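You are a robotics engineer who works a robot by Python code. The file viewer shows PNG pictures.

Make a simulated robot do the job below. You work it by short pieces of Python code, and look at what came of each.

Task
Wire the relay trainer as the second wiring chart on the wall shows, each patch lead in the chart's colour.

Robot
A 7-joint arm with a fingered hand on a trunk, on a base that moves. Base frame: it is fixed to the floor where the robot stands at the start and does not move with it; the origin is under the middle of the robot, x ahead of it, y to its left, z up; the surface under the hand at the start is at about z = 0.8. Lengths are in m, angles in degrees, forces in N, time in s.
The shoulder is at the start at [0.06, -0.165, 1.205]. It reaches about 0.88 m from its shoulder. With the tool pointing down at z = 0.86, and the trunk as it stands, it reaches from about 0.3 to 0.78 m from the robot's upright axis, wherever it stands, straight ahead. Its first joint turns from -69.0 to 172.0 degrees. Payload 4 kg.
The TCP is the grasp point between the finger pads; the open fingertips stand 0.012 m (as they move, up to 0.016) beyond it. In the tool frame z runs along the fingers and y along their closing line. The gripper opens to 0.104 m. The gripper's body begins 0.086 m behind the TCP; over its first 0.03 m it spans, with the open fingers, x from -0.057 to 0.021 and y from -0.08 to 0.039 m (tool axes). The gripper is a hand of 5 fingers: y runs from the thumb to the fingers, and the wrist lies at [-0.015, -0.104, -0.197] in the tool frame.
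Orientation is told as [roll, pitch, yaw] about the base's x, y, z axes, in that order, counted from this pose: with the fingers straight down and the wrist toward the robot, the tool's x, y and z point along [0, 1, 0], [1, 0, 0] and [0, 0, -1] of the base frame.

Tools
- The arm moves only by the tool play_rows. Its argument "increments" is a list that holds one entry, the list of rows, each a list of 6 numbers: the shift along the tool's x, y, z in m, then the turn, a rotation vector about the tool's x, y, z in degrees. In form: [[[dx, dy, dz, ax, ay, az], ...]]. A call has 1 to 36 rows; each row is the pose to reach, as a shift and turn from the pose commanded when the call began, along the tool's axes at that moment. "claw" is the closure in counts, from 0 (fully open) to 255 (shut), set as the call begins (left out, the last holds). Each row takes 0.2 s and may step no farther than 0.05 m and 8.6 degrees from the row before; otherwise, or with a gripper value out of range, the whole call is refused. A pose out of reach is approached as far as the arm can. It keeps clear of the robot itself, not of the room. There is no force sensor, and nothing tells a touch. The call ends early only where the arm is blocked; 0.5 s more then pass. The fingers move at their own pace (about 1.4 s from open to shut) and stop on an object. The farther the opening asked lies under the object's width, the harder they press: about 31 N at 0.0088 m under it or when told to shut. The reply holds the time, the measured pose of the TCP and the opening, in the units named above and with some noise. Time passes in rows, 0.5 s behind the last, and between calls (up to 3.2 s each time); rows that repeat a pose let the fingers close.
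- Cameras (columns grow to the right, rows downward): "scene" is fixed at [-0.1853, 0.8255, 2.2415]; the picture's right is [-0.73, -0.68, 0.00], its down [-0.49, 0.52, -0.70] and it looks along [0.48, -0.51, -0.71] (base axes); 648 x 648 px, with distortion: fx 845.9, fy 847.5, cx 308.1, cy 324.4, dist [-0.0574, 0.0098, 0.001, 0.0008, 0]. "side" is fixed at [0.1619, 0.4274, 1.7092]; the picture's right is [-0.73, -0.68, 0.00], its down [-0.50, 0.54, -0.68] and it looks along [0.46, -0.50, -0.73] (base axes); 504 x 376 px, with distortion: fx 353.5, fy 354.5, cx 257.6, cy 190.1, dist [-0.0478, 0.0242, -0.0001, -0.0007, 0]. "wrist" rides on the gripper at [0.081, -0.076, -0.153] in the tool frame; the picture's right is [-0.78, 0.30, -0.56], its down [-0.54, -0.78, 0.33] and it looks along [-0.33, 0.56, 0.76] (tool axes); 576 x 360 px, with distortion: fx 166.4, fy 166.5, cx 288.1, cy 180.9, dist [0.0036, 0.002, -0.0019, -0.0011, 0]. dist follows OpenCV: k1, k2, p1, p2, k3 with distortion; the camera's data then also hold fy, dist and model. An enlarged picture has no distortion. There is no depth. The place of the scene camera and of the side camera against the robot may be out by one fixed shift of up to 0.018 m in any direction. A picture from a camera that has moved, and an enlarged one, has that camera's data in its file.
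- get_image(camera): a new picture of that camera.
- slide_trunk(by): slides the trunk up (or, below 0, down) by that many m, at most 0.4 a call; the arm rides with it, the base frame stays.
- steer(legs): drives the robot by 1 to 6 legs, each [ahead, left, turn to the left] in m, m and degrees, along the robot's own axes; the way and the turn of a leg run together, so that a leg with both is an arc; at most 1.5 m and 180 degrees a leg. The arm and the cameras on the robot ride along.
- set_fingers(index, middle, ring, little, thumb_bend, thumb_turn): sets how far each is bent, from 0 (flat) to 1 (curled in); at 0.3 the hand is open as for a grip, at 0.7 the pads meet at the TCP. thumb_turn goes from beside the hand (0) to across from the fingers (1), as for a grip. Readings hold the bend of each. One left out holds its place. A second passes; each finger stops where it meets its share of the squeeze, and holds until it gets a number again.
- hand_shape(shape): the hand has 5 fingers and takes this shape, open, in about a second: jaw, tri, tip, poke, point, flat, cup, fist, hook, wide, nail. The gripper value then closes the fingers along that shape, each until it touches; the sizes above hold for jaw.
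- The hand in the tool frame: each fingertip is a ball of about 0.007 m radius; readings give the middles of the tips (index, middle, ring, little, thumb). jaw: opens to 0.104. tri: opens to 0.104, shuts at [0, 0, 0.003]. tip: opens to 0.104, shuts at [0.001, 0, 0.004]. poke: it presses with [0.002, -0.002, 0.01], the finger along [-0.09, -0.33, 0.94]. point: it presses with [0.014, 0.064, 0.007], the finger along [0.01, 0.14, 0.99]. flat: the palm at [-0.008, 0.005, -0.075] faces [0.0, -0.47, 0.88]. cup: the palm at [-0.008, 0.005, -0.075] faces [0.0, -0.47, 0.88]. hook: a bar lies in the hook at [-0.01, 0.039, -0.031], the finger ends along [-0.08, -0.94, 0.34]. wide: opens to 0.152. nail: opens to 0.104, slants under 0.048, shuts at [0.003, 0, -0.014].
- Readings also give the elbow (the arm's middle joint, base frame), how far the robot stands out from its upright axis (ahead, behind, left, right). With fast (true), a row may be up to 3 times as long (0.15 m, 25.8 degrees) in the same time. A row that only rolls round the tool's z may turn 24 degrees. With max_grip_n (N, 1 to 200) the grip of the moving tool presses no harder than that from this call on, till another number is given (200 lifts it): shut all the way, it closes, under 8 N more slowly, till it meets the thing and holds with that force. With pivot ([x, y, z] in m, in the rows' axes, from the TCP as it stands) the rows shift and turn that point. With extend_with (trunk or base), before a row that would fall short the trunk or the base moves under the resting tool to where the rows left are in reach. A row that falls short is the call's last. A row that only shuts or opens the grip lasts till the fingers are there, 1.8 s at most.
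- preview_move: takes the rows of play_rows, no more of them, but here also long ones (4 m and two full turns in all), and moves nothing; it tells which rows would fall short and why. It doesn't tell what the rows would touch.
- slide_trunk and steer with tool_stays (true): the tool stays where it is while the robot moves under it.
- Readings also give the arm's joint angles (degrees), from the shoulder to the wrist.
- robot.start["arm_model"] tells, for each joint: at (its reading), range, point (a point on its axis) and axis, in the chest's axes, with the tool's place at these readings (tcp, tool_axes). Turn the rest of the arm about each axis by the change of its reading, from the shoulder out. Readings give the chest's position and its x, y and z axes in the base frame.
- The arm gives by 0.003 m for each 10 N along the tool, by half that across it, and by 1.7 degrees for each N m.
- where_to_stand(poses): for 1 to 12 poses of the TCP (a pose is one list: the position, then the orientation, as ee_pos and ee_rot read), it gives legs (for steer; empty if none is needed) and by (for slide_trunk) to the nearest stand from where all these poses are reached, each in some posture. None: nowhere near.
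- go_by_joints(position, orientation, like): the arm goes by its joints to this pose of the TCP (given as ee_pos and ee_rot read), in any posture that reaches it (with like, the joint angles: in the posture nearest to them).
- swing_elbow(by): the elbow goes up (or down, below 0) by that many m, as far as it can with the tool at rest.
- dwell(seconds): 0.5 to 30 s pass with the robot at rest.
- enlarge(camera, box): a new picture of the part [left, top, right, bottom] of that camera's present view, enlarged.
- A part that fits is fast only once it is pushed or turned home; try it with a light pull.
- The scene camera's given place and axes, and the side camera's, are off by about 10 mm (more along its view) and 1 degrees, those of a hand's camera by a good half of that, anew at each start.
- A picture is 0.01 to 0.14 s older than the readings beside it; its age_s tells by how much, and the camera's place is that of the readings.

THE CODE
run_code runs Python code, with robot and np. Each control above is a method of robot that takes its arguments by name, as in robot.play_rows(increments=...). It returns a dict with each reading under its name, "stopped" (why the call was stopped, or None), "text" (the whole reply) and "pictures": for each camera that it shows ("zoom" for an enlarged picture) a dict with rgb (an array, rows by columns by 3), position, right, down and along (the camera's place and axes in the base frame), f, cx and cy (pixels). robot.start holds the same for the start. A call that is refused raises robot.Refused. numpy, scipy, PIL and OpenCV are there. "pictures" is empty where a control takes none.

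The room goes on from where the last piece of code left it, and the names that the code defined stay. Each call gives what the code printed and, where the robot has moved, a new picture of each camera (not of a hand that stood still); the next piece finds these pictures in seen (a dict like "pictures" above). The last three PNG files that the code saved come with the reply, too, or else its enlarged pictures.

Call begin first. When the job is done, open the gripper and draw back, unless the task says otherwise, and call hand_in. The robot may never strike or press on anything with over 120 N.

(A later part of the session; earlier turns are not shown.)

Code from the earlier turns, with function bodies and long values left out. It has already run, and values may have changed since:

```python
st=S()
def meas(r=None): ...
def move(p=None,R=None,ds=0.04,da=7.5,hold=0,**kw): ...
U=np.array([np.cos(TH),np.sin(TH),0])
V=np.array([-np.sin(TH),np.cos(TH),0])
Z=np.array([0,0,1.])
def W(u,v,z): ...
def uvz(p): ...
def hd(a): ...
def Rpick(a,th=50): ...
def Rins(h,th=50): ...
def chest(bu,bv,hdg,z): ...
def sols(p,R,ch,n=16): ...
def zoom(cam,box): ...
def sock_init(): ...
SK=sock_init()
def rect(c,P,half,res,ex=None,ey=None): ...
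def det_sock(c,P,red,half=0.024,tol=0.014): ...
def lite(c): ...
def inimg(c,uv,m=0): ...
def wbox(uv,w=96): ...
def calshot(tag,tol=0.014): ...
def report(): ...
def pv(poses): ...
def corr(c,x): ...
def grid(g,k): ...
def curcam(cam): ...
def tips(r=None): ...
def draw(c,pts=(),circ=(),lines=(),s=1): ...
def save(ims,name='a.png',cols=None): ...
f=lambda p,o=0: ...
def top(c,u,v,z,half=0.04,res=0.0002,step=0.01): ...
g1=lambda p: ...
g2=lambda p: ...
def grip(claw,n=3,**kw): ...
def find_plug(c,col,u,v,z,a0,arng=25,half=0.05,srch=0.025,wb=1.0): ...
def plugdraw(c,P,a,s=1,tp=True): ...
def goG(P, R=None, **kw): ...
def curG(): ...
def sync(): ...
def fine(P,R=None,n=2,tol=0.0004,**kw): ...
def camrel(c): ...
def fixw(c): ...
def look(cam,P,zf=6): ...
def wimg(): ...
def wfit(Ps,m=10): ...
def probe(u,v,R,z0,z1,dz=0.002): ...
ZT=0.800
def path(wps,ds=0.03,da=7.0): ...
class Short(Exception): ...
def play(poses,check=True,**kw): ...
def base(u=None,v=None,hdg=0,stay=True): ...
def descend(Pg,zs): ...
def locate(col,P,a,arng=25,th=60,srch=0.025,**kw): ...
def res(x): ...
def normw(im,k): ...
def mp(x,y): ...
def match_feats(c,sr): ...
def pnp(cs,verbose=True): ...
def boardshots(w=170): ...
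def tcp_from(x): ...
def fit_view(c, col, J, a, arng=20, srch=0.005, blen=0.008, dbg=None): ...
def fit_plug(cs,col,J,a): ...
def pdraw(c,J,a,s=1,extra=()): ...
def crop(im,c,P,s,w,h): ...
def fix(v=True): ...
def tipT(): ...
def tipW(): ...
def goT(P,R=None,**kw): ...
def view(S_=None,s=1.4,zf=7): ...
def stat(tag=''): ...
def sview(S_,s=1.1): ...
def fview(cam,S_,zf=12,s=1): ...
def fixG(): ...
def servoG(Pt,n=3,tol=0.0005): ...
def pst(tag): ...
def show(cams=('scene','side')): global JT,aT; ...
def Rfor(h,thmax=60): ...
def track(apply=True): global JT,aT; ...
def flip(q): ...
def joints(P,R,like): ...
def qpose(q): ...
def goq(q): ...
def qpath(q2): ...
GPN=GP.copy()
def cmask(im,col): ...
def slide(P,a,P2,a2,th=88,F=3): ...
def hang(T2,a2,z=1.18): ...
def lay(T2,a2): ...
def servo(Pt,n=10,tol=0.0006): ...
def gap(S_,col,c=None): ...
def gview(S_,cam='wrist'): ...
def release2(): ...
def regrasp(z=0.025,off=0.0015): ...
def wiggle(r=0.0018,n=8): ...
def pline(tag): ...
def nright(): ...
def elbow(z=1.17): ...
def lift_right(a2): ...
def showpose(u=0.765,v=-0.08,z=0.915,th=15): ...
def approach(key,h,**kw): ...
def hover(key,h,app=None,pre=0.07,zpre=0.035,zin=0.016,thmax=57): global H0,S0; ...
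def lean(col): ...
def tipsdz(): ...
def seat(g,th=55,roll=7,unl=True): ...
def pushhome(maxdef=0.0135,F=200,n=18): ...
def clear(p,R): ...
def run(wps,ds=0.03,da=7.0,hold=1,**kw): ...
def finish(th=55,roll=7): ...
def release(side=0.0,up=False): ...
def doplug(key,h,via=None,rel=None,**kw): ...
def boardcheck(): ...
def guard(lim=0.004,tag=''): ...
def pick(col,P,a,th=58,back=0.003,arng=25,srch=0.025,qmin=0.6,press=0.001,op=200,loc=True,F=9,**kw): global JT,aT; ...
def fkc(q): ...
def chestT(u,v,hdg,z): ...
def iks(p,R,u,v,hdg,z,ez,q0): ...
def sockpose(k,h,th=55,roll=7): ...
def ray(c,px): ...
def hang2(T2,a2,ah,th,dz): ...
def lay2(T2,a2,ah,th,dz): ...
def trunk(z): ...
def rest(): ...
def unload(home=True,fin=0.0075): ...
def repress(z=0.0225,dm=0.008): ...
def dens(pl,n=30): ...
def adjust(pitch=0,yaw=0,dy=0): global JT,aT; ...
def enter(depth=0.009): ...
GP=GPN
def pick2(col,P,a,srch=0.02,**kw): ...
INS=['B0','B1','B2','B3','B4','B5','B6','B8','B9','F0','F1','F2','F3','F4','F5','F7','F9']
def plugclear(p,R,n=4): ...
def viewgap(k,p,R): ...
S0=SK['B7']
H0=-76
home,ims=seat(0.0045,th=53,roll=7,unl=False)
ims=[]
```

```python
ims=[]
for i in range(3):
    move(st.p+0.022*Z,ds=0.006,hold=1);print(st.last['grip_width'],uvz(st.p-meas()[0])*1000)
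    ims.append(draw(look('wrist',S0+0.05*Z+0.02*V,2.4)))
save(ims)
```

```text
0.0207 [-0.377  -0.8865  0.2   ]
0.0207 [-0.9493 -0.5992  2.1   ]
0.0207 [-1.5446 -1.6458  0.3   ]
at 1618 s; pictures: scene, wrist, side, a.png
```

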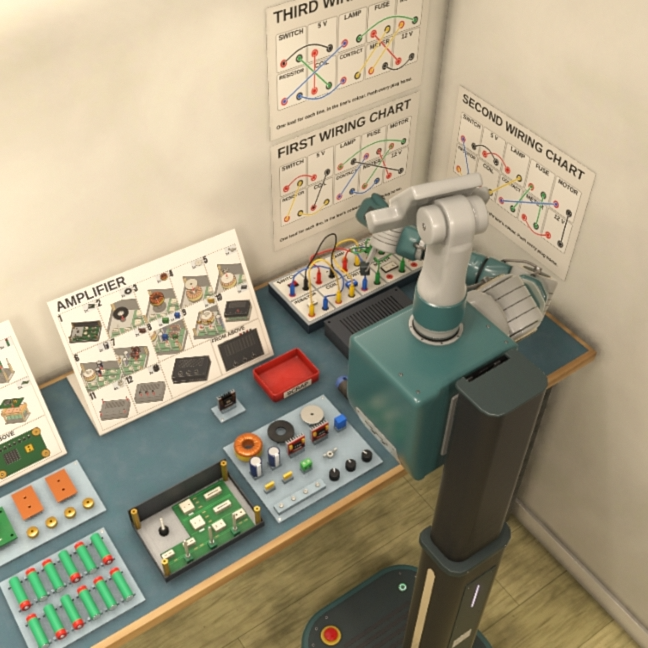

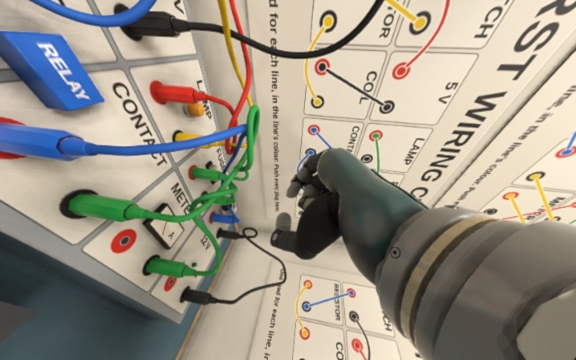

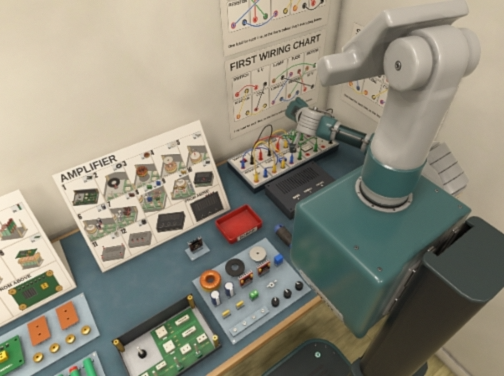

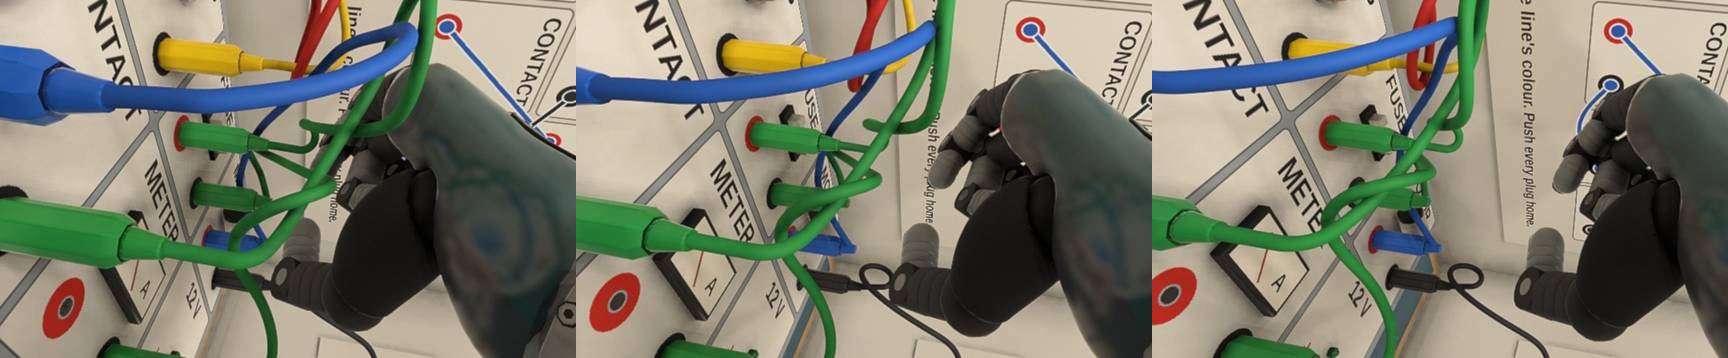

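```python
INS.append('B7')
for k in ('F8','F6'):
    for h in (-65,-72,-78,-84):
        p,R=sockpose(k,h,53,7);p=p-0.003*Z-0.0025*hd(h)
        print(k,h,plugclear(p,R),round(clear(p,R)['cam-amp']*1000,1),iks(p,R,0.18,0.10,0,1.24,1.08,[25,60,-40,80,-15,-50,35])[0])
run([(W(0.82,-0.30,1.03),Rins(-70,45)),(W(0.68,-0.22,1.02),Rpick(115,90)),(W(0.56,-0.17,0.96),Rpick(95,65))],hold=1)
base(0.08,0.10,stay=False);elbow(1.17)
try:
    ok=pick('red',W(0.479,-0.137,ZT+0.005),90,back=0.004,press=0.0);print(ok);report()
finally: save(st.ims,cols=2)
```

```text
F8 -65 [(16.2, 'iMCP', 'F7'), (19.5, 'mPIP', 'F7'), (19.9, 'tip', 'F7'), (20.6, 'mMCP', 'F7')] 16.9 [ 23.  60. -48.  89. -15. -38.  32.]
F8 -72 [(17.1, 'iMCP', 'F7'), (19.9, 'tip', 'F7'), (21.2, 'mMCP', 'F7'), (21.7, 'tip', 'F9')] 16.9 [ 28.  59. -53.  88. -14. -47.  36.]
F8 -78 [(18.7, 'iMCP', 'F7'), (19.9, 'tip', 'F7'), (21.7, 'tip', 'F9'), (22.2, 'mMCP', 'F7')] 16.9 [ 32.  58. -58.  88. -13. -54.  38.]
F8 -84 [(20.0, 'tip', 'F7'), (20.6, 'iPIP', 'B7'), (21.1, 'iMCP', 'F7'), (21.6, 'tip', 'F9')] 16.9 [ 36.  56. -62.  86. -11. -61.  41.]
F6 -65 [(4.4, 'iMCP', 'F4'), (16.2, 'iMCP', 'F5'), (19.5, 'mPIP', 'F5'), (19.9, 'tip', 'F5')] 16.9 [ 32.  58. -62.  95. -16. -50.  37.]
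F6 -72 [(7.0, 'iMCP', 'F4'), (17.1, 'iMCP', 'F5'), (19.9, 'tip', 'F5'), (21.2, 'mMCP', 'F5')] 16.9 [ 37.  55. -67.  94. -14. -59.  40.]
F6 -78 [(11.4, 'iMCP', 'F4'), (18.7, 'iMCP', 'F5'), (19.9, 'tip', 'F5'), (21.7, 'tip', 'F7')] 16.9 [ 41.  53. -71.  93. -12. -66.  42.]
F6 -84 [(17.0, 'iMCP', 'F4'), (18.9, 'palm', 'F4'), (20.0, 'tip', 'F5'), (20.6, 'iPIP', 'B5')] 16.9 [ 44.  51. -74.  91.  -9. -73.  45.]
base [0.0821 0.1038] -0.2 None chest z 1.2403
plug [ 0.4776 -0.1391  0.805 ] 94.5 0.99
relook [ 0.0004 -0.0001  0.    ] 96.0 1.02
down: tips over axis [3.7107 4.3125]
widths 0.007 0.0066 0.0063
True
uvz [ 0.4775 -0.1393  0.81  ] cam [ 0.4038 -0.1592  0.983 ] wrist [ 0.3848 -0.2659  0.9688] elbow [ 0.1981 -0.394   1.1983] q [59.3, 80.9, -108.8, 109.7, 74.8, 0.3, 34.9] w 0.0063
at 1639 s; pictures: scene, wrist, side, a.png
```

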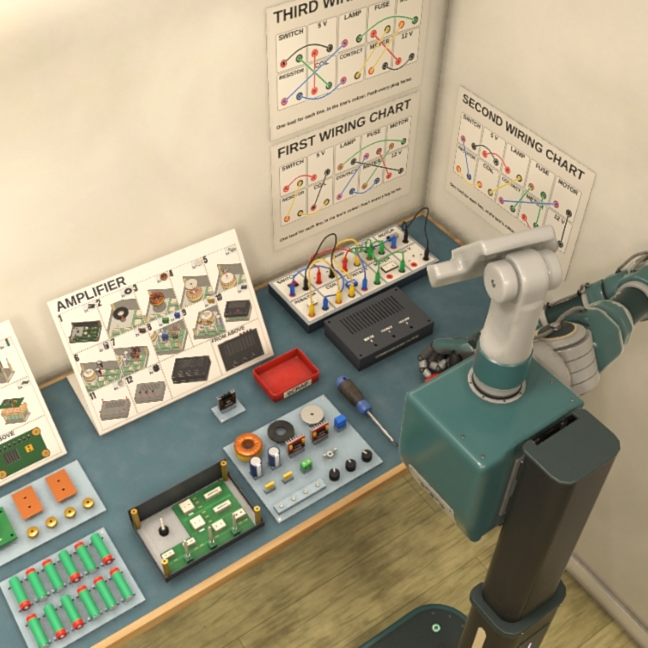

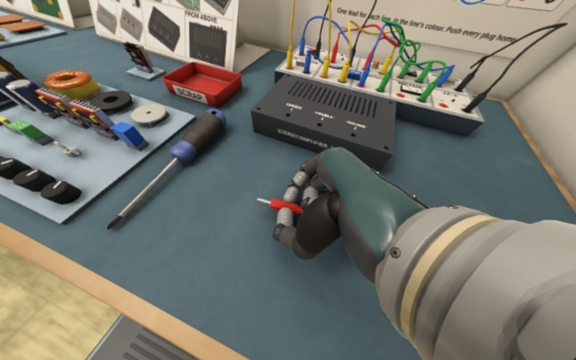

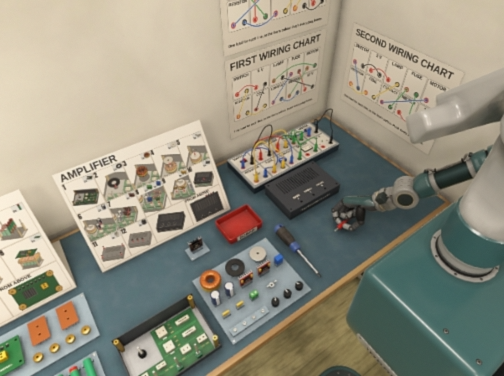

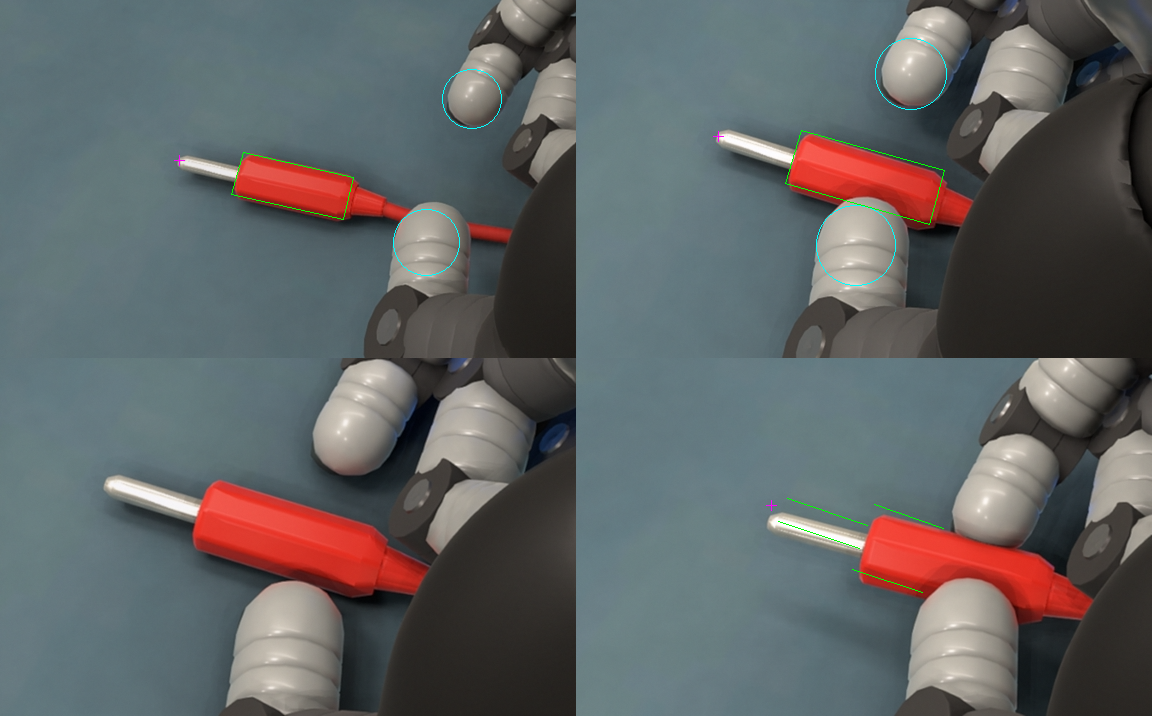

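```python
run([(W(0.482,-0.16,0.87),None),(W(0.50,-0.22,1.0),None),(W(0.53,-0.25,1.13),Rpick(110,60)),(W(0.55,-0.22,1.20),Rpick(150,66))],ds=0.02,hold=3)
base(0.18,0.10,stay=True);elbow(1.15)
T2=(0.585,-0.325)
hang2(T2,180,175,76,-0.04);report();im=draw(look('side',W(*T2,0.95),3))
lay2(T2,180,175,76,-0.04)
run([(W(0.70,-0.30,0.945),Rpick(178,88)),(W(0.725,-0.275,0.925),Rins(0,15))],da=6,hold=2);base(0.15,0.10,stay=True);report()
ims=show(cams=('side',));save(ims+[im,wimg()['rgb']])
```

```text
base [0.1805 0.1008] 0.0 None chest z 1.2396
uvz [ 0.5453 -0.3194  1.1262] cam [ 0.4974 -0.3913  1.2944] wrist [ 0.5985 -0.428   1.3139] elbow [ 0.2821 -0.4018  1.2531] q [77.4, 86.0, -66.1, 86.3, 128.1, -106.8, -70.4] w 0.0056
base [0.1512 0.0995] -0.2 None chest z 1.2559
uvz [ 0.7316 -0.2747  0.9112] cam [ 0.6137 -0.3509  1.0378] wrist [ 0.6949 -0.3788  1.1053] elbow [ 0.3784 -0.3492  1.1698] q [60.1, 59.0, -66.9, 60.0, 118.2, -70.8, -106.8] w 0.0056
pnp n 17 / 17 med 0.11 dt mm [-2.5  1.7 -0.4] dr [0.17 0.25 0.07] sd mm [0.51 0.38 0.15]
fit q [1.58, 1.17] res mm [0.14 0.14] ang res [-0. -0.]
JT [ 0.0192  0.     -0.0059] theta 77.8 yaw 1.8 lever 17.6 off [-1.  -0.   4.6] w 0.0056
at 1663 s; pictures: scene, wrist, side, a.png
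```

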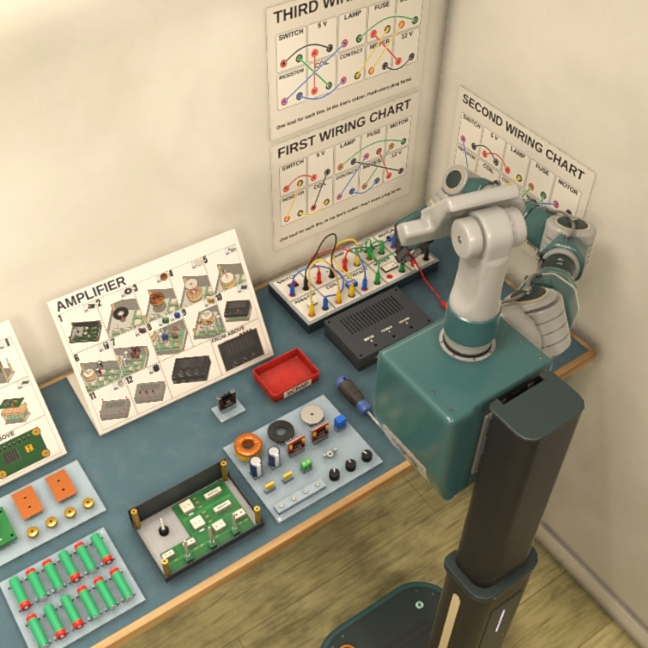

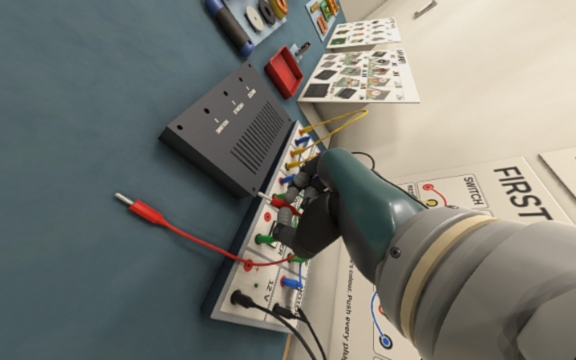

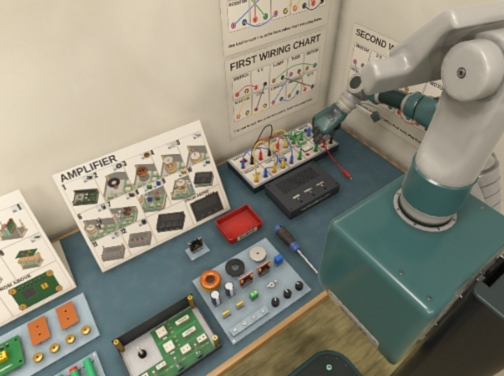

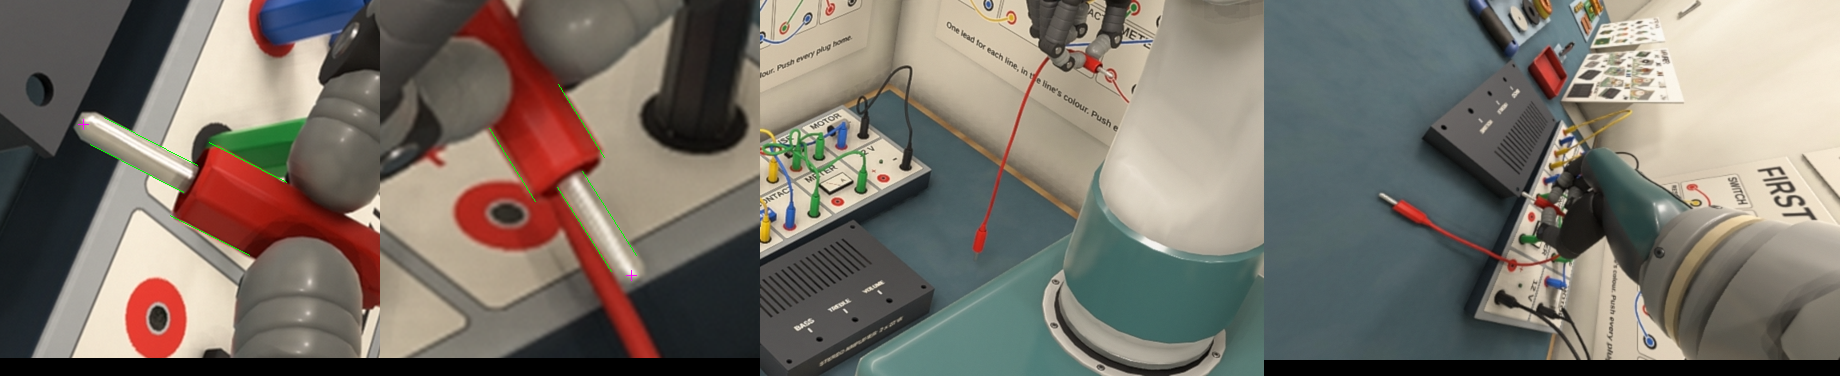

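```python
base(0.18,0.10,stay=True)
def vhover(key,h,thmax):
    global S0,H0
    S0=SK[key];H0=h;Ri=Rfor(h,thmax)
    goT(S0+0.075*Z-0.012*U,Ri,da=5,ds=0.015)
    if st.last['elbow'][2]<1.03: elbow(1.08)
    goT(S0+0.045*Z-0.003*U,Ri,ds=0.008);im1=draw(look('wrist',S0+0.03*Z,2.2))
    goT(S0+0.02*Z,ds=0.006);guard(0.004);goT(S0+0.009*Z,ds=0.005);guard(0.004);report();print(plugclear(*meas()))
    fix();track(False);print('tip-S',uvz(tipW()-S0)*1000)
    save([view(S0,1.5).resize((864,537)),draw(look('wrist',S0+0.02*Z,2.2))])
run([(W(0.735,-0.32,0.96),Rins(-35,30))],da=5,ds=0.015)
vhover('F8',-73,59)
```

```text
base [0.1779 0.0992] 0.1 None chest z 1.2568
uvz [ 0.7792 -0.3548  0.8717] cam [ 0.6565 -0.2113  0.883 ] wrist [ 0.6361 -0.2296  0.9888] elbow [ 0.3615 -0.3478  1.1125] q [39.0, 59.2, -65.4, 88.1, -7.8, -55.1, 27.3] w 0.0048
[(15.9, 'tip', 'F9'), (26.1, 'iPIP', 'B7'), (26.7, 'iMCP', 'F7'), (30.2, 'tip', 'F7')]
pnp n 21 / 21 med 0.17 dt mm [-2.4  1.4 -0.3] dr [0.24 0.28 0.04] sd mm [0.17 0.17 0.09]
track q 1.44 pitch,yaw [-2.8 -0.3] ty,tn,slip mm [-0.1  0.1 -1. ]
tip-S [-1.1487 -0.2167  7.7183]
at 1673 s; pictures: scene, wrist, side, a.png
```

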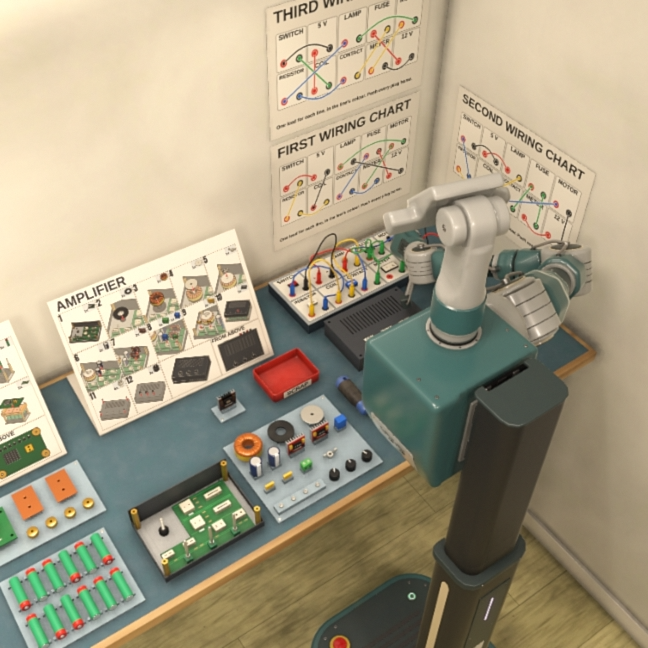

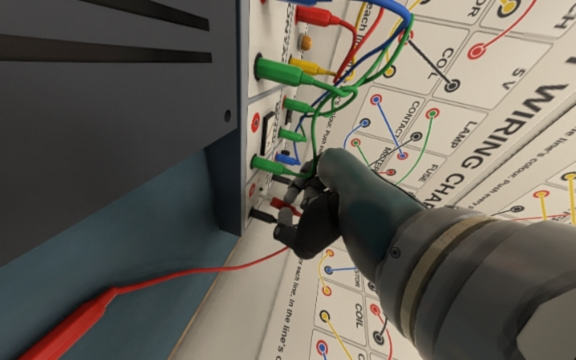

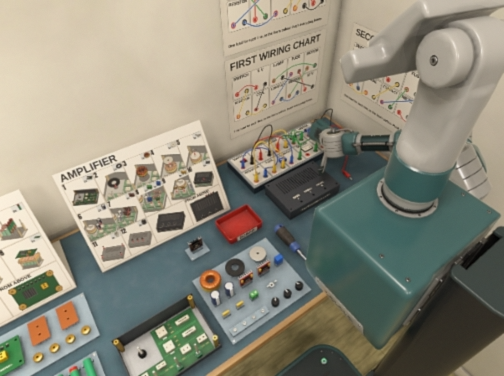

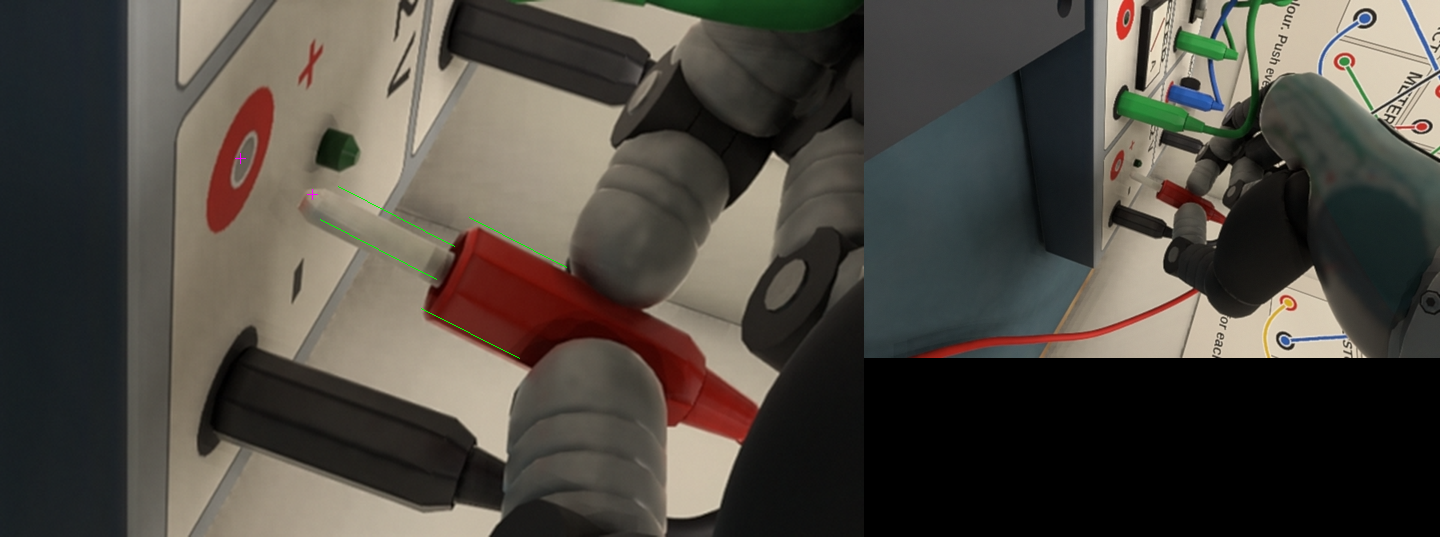

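```python
adjust(-1.5,-0.8);st.center=True
servo(S0+0.003*Z,n=4);im=view(S0,1.5).resize((576,358))
servo(S0+0.002*Z);g=enter();report();save([im,sview(S0,1.5).resize((576,358)),gview(S0)])
```

```text
pnp n 21 / 21 med 0.17 dt mm [-2.4  1.4 -0.3] dr [0.24 0.28 0.04] sd mm [0.17 0.17 0.09]
 servo [[1.4, 1.2, -4.4], [-0.6, 0.2, -0.4], [-0.3, 0.3, -0.2]]
pnp n 22 / 22 med 0.22 dt mm [-3.8  0.2  0.6] dr [0.26 0.29 0.04] sd mm [0.14 0.15 0.09]
 servo [[-0.3, 0.3, -1.2], [0.3, 0.4, -0.6]]
entered: gap 10.8 G-S [-0.7  4.4 27.6] cmd-meas [-0.7 -1.  -3.9] 0.0038
uvz [ 0.7778 -0.3432  0.8592] cam [ 0.6548 -0.2     0.8703] wrist [ 0.634  -0.2184  0.9759] elbow [ 0.3659 -0.3433  1.1042] q [37.7, 57.2, -65.5, 87.0, -10.1, -55.8, 28.8] w 0.0038
at 1678 s; pictures: scene, wrist, side, a.png
```

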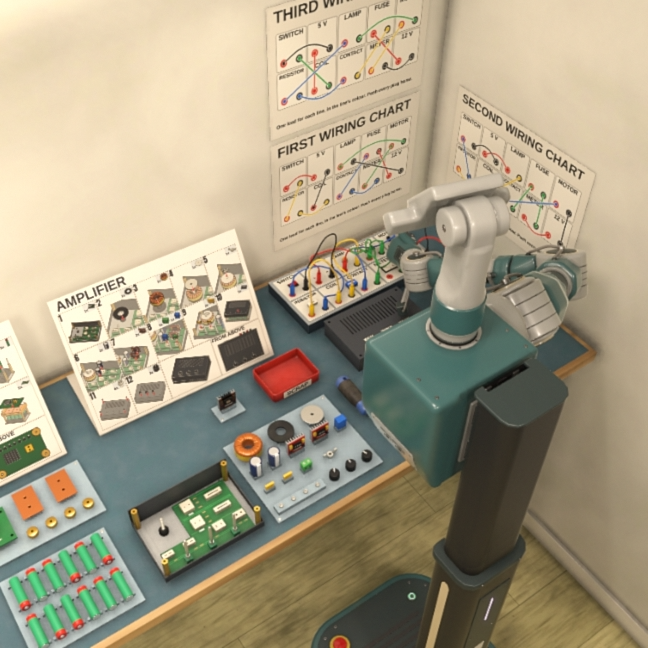

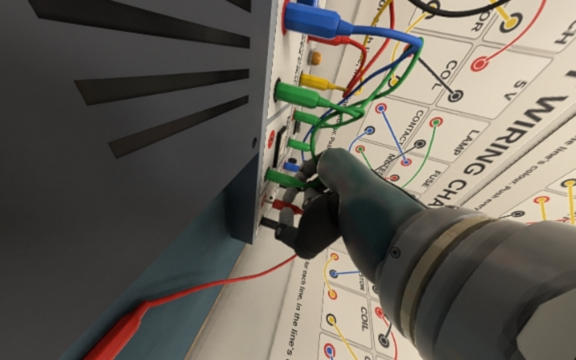

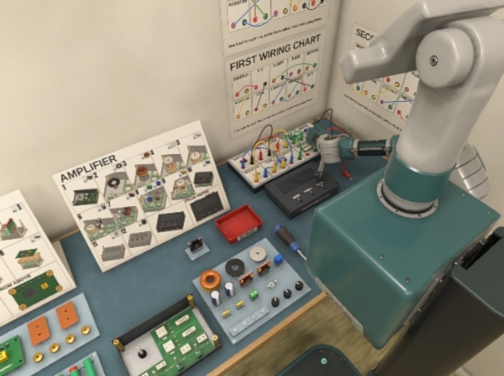

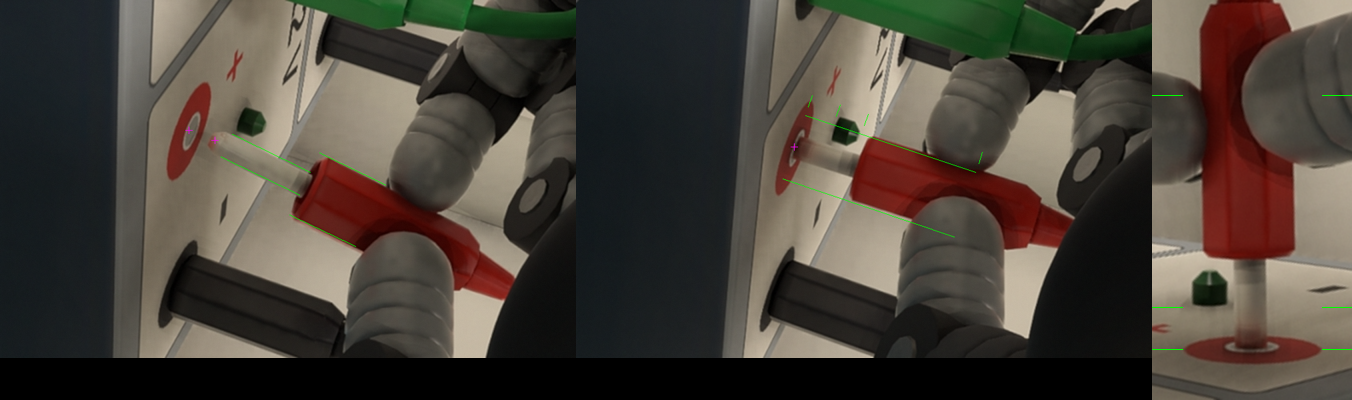

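```python
st.center=False
home,ims=finish(th=53,roll=7);print(home);report();save(ims+[draw(look('wrist',S0+0.015*Z,4))])
```

```text
at detent: gap 7.6 True lever 16.7 defl -1.9
 regrasp [[1.2, -1.9, -0.9], [0.0, -0.0, 0.4]]
 push gap/Gz/defl 7.1/29.6/-2.9 7.1/28.9/-4.1 6.6/27.9/-6.0 6.2/27.1/-7.4 6.0/26.5/-9.2 5.8/25.3/-9.1 5.7/24.6/-11.3 w 4.5/23.0/-9.6 4.3/22.8/-11.5 w -1.4/18.3/-7.4 G-S [-1.   4.5 18.3] w 0.0008
home True tips dz 2.0
True
uvz [ 0.7795 -0.3433  0.8492] cam [ 0.6545 -0.2027  0.8671] wrist [ 0.6224 -0.2361  0.9661] elbow [ 0.3546 -0.3464  1.1034] q [34.4, 59.0, -63.2, 87.1, -14.4, -49.5, 41.2] w 0.0215
at 1698 s; pictures: scene, wrist, side, a.png
```

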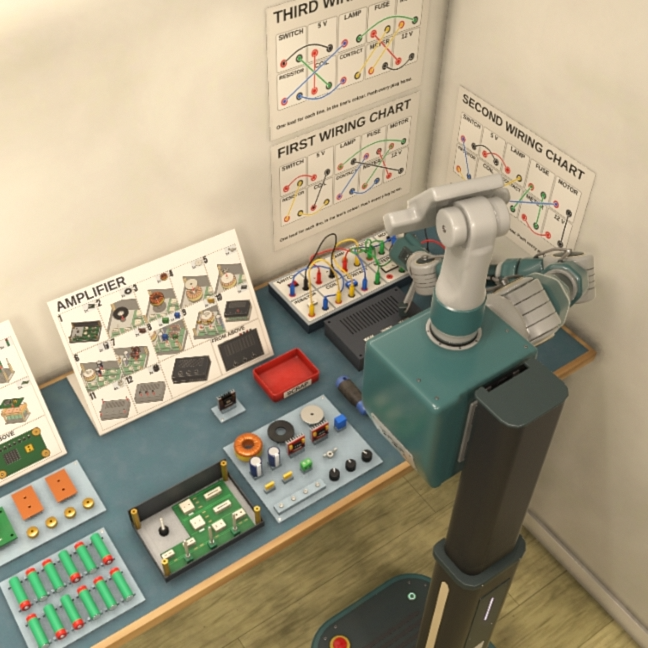

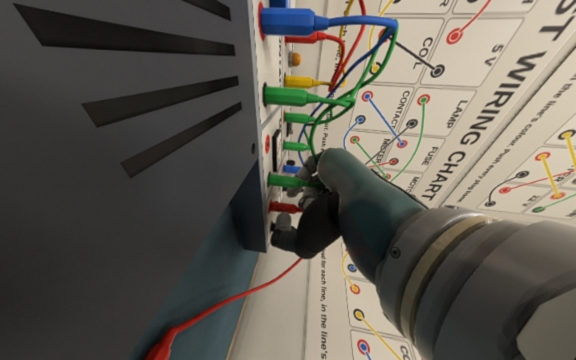

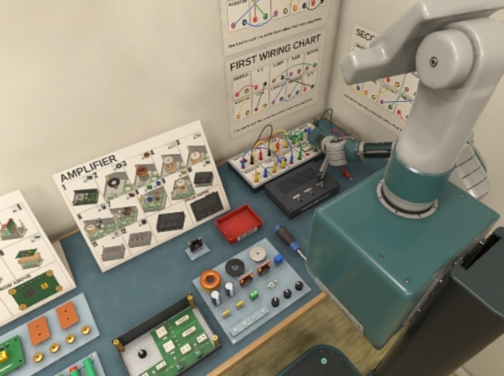

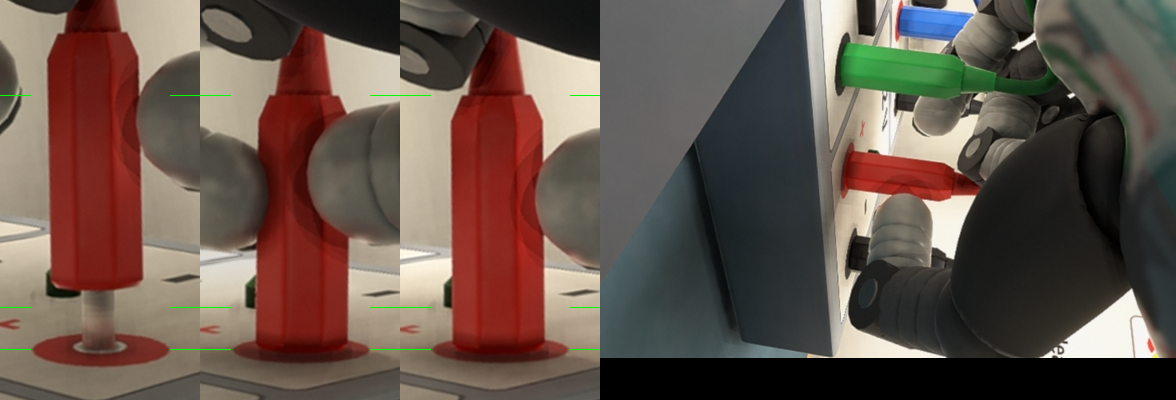

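```python
def release_up():
    move(st.p+0.012*Z-0.003*hd(H0),ds=0.005,hold=1);move(st.p+0.02*Z-0.004*hd(H0),ds=0.006,hold=1);print(uvz(st.p-meas()[0])*1000)
    im=draw(look('wrist',S0+0.04*Z,2.4))
    move(st.p+0.05*Z-0.01*hd(H0),ds=0.008,hold=1);print(uvz(st.p-meas()[0])*1000)
    return [im,draw(look('wrist',S0+0.05*Z,2.0))]
ims=release_up()
run([(W(0.76,-0.31,1.0),Rins(-50,35)),(W(0.66,-0.30,0.99),Rpick(160,88))],hold=1);base(0.29,0.10,stay=True);elbow(1.2);report()
save(ims+[top(wimg(),0.63,-0.33,0.805,(0.11,0.09),0.0004,0.02)])
```

```text
[-0.4225 -0.718   0.6   ]
[-1.3233 -1.1529  0.    ]
base [0.2867 0.1001] 0.1 None chest z 1.2572
uvz [ 0.661  -0.2983  0.9753] cam [ 0.5637 -0.3433  1.131 ] wrist [ 0.6454 -0.4034  1.1717] elbow [ 0.3351 -0.4057  1.2515] q [59.0, 96.8, -73.0, 101.1, 128.4, -65.2, -77.4] w 0.0215
at 1711 s; pictures: scene, wrist, side, a.png
```

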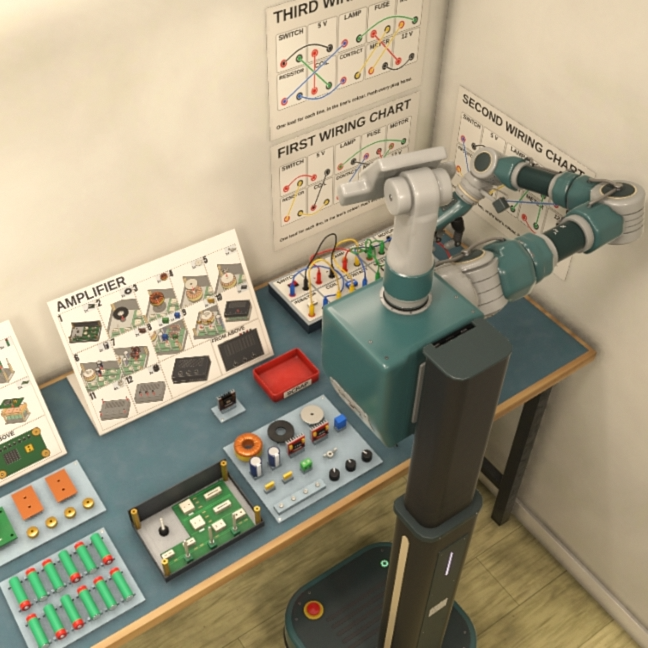

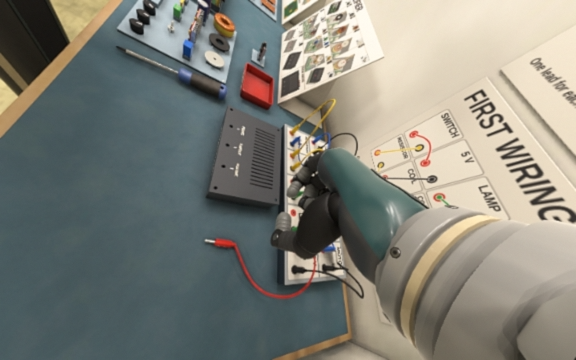

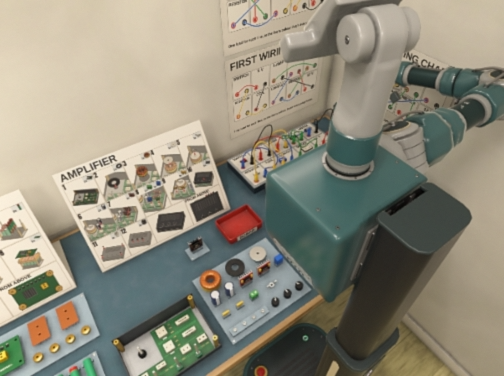

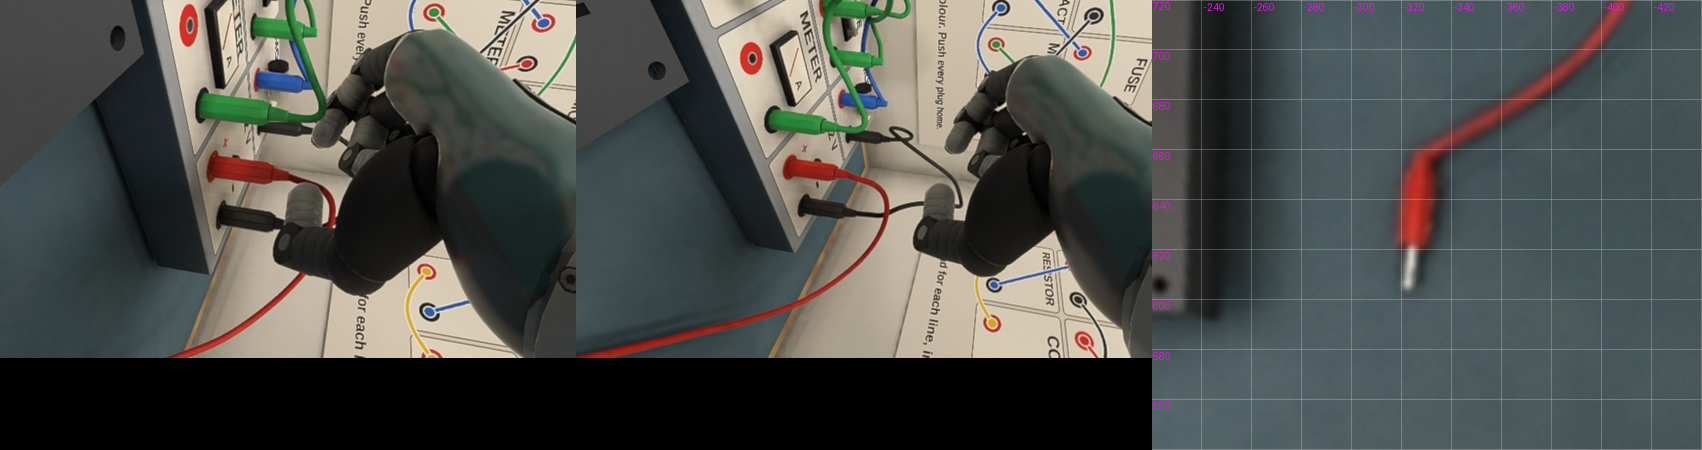

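```python
import inspect
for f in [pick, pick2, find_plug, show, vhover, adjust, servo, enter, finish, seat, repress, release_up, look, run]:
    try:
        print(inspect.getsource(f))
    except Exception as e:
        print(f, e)
print(INS)
report()
```

```text
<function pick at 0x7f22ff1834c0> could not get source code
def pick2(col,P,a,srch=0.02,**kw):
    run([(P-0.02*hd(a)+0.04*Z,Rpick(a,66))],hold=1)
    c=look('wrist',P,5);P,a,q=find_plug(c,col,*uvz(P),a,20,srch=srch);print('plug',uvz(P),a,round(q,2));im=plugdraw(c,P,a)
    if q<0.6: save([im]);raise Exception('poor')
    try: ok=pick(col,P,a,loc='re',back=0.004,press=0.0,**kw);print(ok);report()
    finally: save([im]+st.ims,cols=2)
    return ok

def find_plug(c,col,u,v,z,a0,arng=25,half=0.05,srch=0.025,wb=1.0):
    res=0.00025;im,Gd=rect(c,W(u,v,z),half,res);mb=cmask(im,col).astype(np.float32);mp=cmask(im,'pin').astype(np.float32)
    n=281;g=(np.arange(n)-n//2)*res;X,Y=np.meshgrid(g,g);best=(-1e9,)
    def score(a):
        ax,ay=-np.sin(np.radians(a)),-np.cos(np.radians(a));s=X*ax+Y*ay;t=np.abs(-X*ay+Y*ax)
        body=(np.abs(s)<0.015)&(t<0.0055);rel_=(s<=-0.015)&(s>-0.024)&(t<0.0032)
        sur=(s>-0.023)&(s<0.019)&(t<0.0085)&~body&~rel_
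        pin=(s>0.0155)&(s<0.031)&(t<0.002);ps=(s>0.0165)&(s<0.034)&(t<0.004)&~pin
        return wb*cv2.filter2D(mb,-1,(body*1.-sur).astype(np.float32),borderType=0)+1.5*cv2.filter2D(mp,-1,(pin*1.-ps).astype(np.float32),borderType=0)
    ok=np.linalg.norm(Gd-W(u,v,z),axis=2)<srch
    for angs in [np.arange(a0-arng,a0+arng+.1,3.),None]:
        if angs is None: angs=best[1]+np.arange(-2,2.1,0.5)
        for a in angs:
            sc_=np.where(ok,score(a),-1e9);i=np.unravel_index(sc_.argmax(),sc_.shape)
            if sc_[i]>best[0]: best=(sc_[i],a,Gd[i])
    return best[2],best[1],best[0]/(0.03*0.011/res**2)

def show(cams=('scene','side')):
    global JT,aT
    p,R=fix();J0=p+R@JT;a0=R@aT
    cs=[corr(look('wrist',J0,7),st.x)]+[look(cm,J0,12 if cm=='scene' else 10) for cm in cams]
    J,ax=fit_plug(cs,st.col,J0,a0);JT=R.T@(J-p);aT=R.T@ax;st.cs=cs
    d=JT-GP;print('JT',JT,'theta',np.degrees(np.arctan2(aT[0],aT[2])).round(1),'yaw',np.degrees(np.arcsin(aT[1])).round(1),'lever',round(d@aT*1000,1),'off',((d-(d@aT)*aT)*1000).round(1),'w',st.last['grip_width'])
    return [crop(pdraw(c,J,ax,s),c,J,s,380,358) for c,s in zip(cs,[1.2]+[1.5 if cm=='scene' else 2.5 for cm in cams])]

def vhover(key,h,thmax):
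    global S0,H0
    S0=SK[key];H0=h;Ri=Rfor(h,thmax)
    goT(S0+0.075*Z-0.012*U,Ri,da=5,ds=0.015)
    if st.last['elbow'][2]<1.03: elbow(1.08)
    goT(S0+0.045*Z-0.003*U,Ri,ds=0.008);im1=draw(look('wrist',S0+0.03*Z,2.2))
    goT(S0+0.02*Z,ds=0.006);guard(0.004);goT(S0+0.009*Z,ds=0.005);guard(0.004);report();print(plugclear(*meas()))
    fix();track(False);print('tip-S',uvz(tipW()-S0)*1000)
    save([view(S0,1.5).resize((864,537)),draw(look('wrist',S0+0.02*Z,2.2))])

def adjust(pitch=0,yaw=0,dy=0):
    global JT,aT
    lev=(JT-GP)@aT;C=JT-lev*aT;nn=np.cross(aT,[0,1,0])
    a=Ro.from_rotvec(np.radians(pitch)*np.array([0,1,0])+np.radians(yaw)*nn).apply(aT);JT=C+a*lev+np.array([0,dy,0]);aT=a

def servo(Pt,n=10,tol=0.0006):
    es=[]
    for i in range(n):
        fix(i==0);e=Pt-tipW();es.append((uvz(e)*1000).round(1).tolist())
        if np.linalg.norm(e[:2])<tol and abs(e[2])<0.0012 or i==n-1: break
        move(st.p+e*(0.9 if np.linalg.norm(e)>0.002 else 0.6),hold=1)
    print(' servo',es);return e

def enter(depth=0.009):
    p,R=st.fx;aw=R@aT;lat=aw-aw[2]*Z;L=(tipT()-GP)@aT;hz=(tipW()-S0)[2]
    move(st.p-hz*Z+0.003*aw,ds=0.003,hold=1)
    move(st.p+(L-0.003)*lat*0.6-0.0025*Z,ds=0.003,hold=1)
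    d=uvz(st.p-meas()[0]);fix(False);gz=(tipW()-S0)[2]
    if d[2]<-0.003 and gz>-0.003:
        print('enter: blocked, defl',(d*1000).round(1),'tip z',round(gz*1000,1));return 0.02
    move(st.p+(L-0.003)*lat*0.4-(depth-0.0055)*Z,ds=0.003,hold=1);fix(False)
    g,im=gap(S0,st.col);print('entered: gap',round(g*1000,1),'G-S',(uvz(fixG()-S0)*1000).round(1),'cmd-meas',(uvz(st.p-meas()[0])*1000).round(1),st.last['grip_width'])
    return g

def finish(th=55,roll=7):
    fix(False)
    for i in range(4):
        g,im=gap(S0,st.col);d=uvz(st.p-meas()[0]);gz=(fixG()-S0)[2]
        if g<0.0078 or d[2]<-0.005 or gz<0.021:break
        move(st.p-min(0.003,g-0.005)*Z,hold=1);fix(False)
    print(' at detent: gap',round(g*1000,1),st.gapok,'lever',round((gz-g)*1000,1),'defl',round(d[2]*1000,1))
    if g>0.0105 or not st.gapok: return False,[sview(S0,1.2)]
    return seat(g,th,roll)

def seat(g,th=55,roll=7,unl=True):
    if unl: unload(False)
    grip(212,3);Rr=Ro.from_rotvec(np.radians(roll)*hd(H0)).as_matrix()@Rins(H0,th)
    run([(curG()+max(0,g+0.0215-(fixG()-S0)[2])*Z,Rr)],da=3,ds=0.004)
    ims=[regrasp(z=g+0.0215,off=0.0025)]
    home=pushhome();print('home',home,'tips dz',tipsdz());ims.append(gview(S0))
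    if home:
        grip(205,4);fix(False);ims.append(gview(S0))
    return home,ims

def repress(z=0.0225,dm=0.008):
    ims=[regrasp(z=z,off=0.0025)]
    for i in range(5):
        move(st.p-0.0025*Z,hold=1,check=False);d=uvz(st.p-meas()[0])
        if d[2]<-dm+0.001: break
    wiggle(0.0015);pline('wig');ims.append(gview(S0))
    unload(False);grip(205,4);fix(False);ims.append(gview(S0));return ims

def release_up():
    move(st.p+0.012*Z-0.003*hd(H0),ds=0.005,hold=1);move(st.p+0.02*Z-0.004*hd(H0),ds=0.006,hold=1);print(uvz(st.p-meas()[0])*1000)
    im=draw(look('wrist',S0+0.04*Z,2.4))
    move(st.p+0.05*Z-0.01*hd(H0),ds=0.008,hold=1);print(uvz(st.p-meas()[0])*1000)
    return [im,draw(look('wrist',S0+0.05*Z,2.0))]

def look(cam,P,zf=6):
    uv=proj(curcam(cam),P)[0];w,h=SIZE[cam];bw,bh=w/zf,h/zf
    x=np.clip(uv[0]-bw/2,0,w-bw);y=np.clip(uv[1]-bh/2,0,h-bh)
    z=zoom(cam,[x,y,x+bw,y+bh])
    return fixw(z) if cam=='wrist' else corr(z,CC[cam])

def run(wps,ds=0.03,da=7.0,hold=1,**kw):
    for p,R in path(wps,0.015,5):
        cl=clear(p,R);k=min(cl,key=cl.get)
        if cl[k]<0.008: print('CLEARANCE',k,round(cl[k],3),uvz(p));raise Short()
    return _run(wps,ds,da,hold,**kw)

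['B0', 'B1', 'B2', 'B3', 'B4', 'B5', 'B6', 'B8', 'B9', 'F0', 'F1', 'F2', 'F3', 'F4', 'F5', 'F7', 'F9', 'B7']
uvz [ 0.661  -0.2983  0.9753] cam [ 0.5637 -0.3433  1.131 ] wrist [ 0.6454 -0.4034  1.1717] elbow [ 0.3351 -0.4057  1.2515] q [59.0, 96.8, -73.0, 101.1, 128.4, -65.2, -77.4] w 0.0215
at 1711 s; pictures: none, as the robot has not moved
```

```python
print(st.last['grip_width'], GP, GPN)
elbow(1.19)
grip(150,3)
run([(W(0.645,-0.327,0.86),Rpick(175,70))]);report()
run([(W(0.645,-0.327,0.842),Rpick(175,66))]);report()
P=W(0.636,-0.326,ZT+0.005)
c=look('wrist',P,4);P,a,q=find_plug(c,'red',*uvz(P),177,20,srch=0.025);print('plug',uvz(P),a,round(q,2))
save([plugdraw(c,P,a)])
```

```text
0.0215 [ 0.003  -0.0005 -0.0142] [ 0.003  -0.0005 -0.0142]
uvz [ 0.6434 -0.3254  0.8445] cam [ 0.6135 -0.3992  1.016 ] wrist [ 0.7161 -0.4358  1.0245] elbow [ 0.4293 -0.3893  1.1767] q [51.0, 75.4, -78.0, 71.4, 126.2, -83.8, -94.6] w 0.042
uvz [ 0.6381 -0.3256  0.828 ] cam [ 0.6196 -0.4007  1.0005] wrist [ 0.7225 -0.4372  1.002 ] elbow [ 0.4466 -0.3826  1.163 ] q [50.3, 71.8, -78.7, 66.3, 125.8, -86.5, -94.5] w 0.042
plug [ 0.6351 -0.3244  0.805 ] 172.5 0.9
at 1717 s; pictures: scene, wrist, side, a.png
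```

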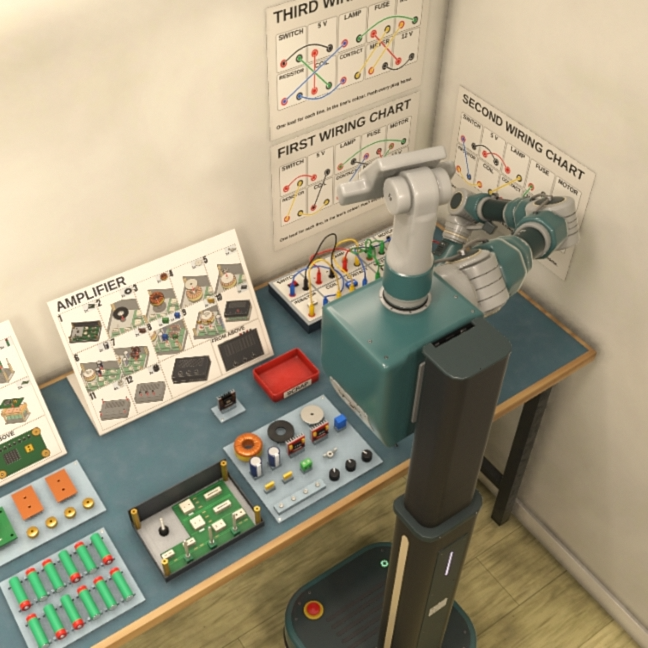

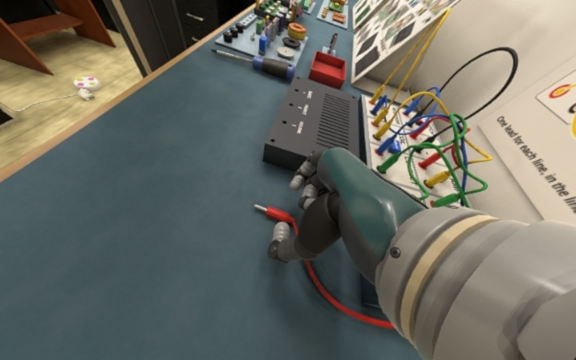

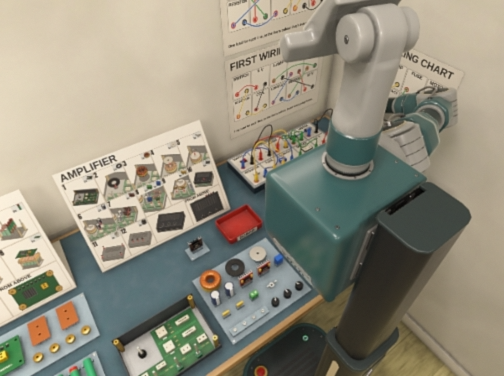

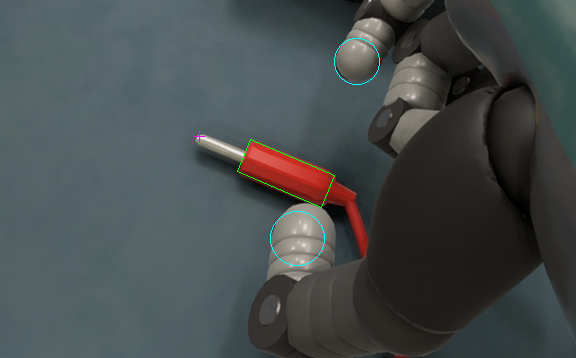

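```python
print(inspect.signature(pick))
INS.append('F8')
im=plugdraw(c,P,a)
try:
    ok=pick('red',P,a,th=64,back=0.004,press=0.0,loc='re',op=190);print(ok);report()
finally: save([im]+st.ims,cols=2)
```

```text
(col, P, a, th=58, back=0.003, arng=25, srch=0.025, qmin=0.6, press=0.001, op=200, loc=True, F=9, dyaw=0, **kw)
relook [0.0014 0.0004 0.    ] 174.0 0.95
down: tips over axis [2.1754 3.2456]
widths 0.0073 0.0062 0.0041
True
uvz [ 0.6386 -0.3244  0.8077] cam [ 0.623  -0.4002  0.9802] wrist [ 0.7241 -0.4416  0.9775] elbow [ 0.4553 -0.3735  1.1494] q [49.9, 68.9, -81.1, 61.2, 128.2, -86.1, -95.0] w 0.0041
at 1726 s; pictures: scene, wrist, side, a.png
```

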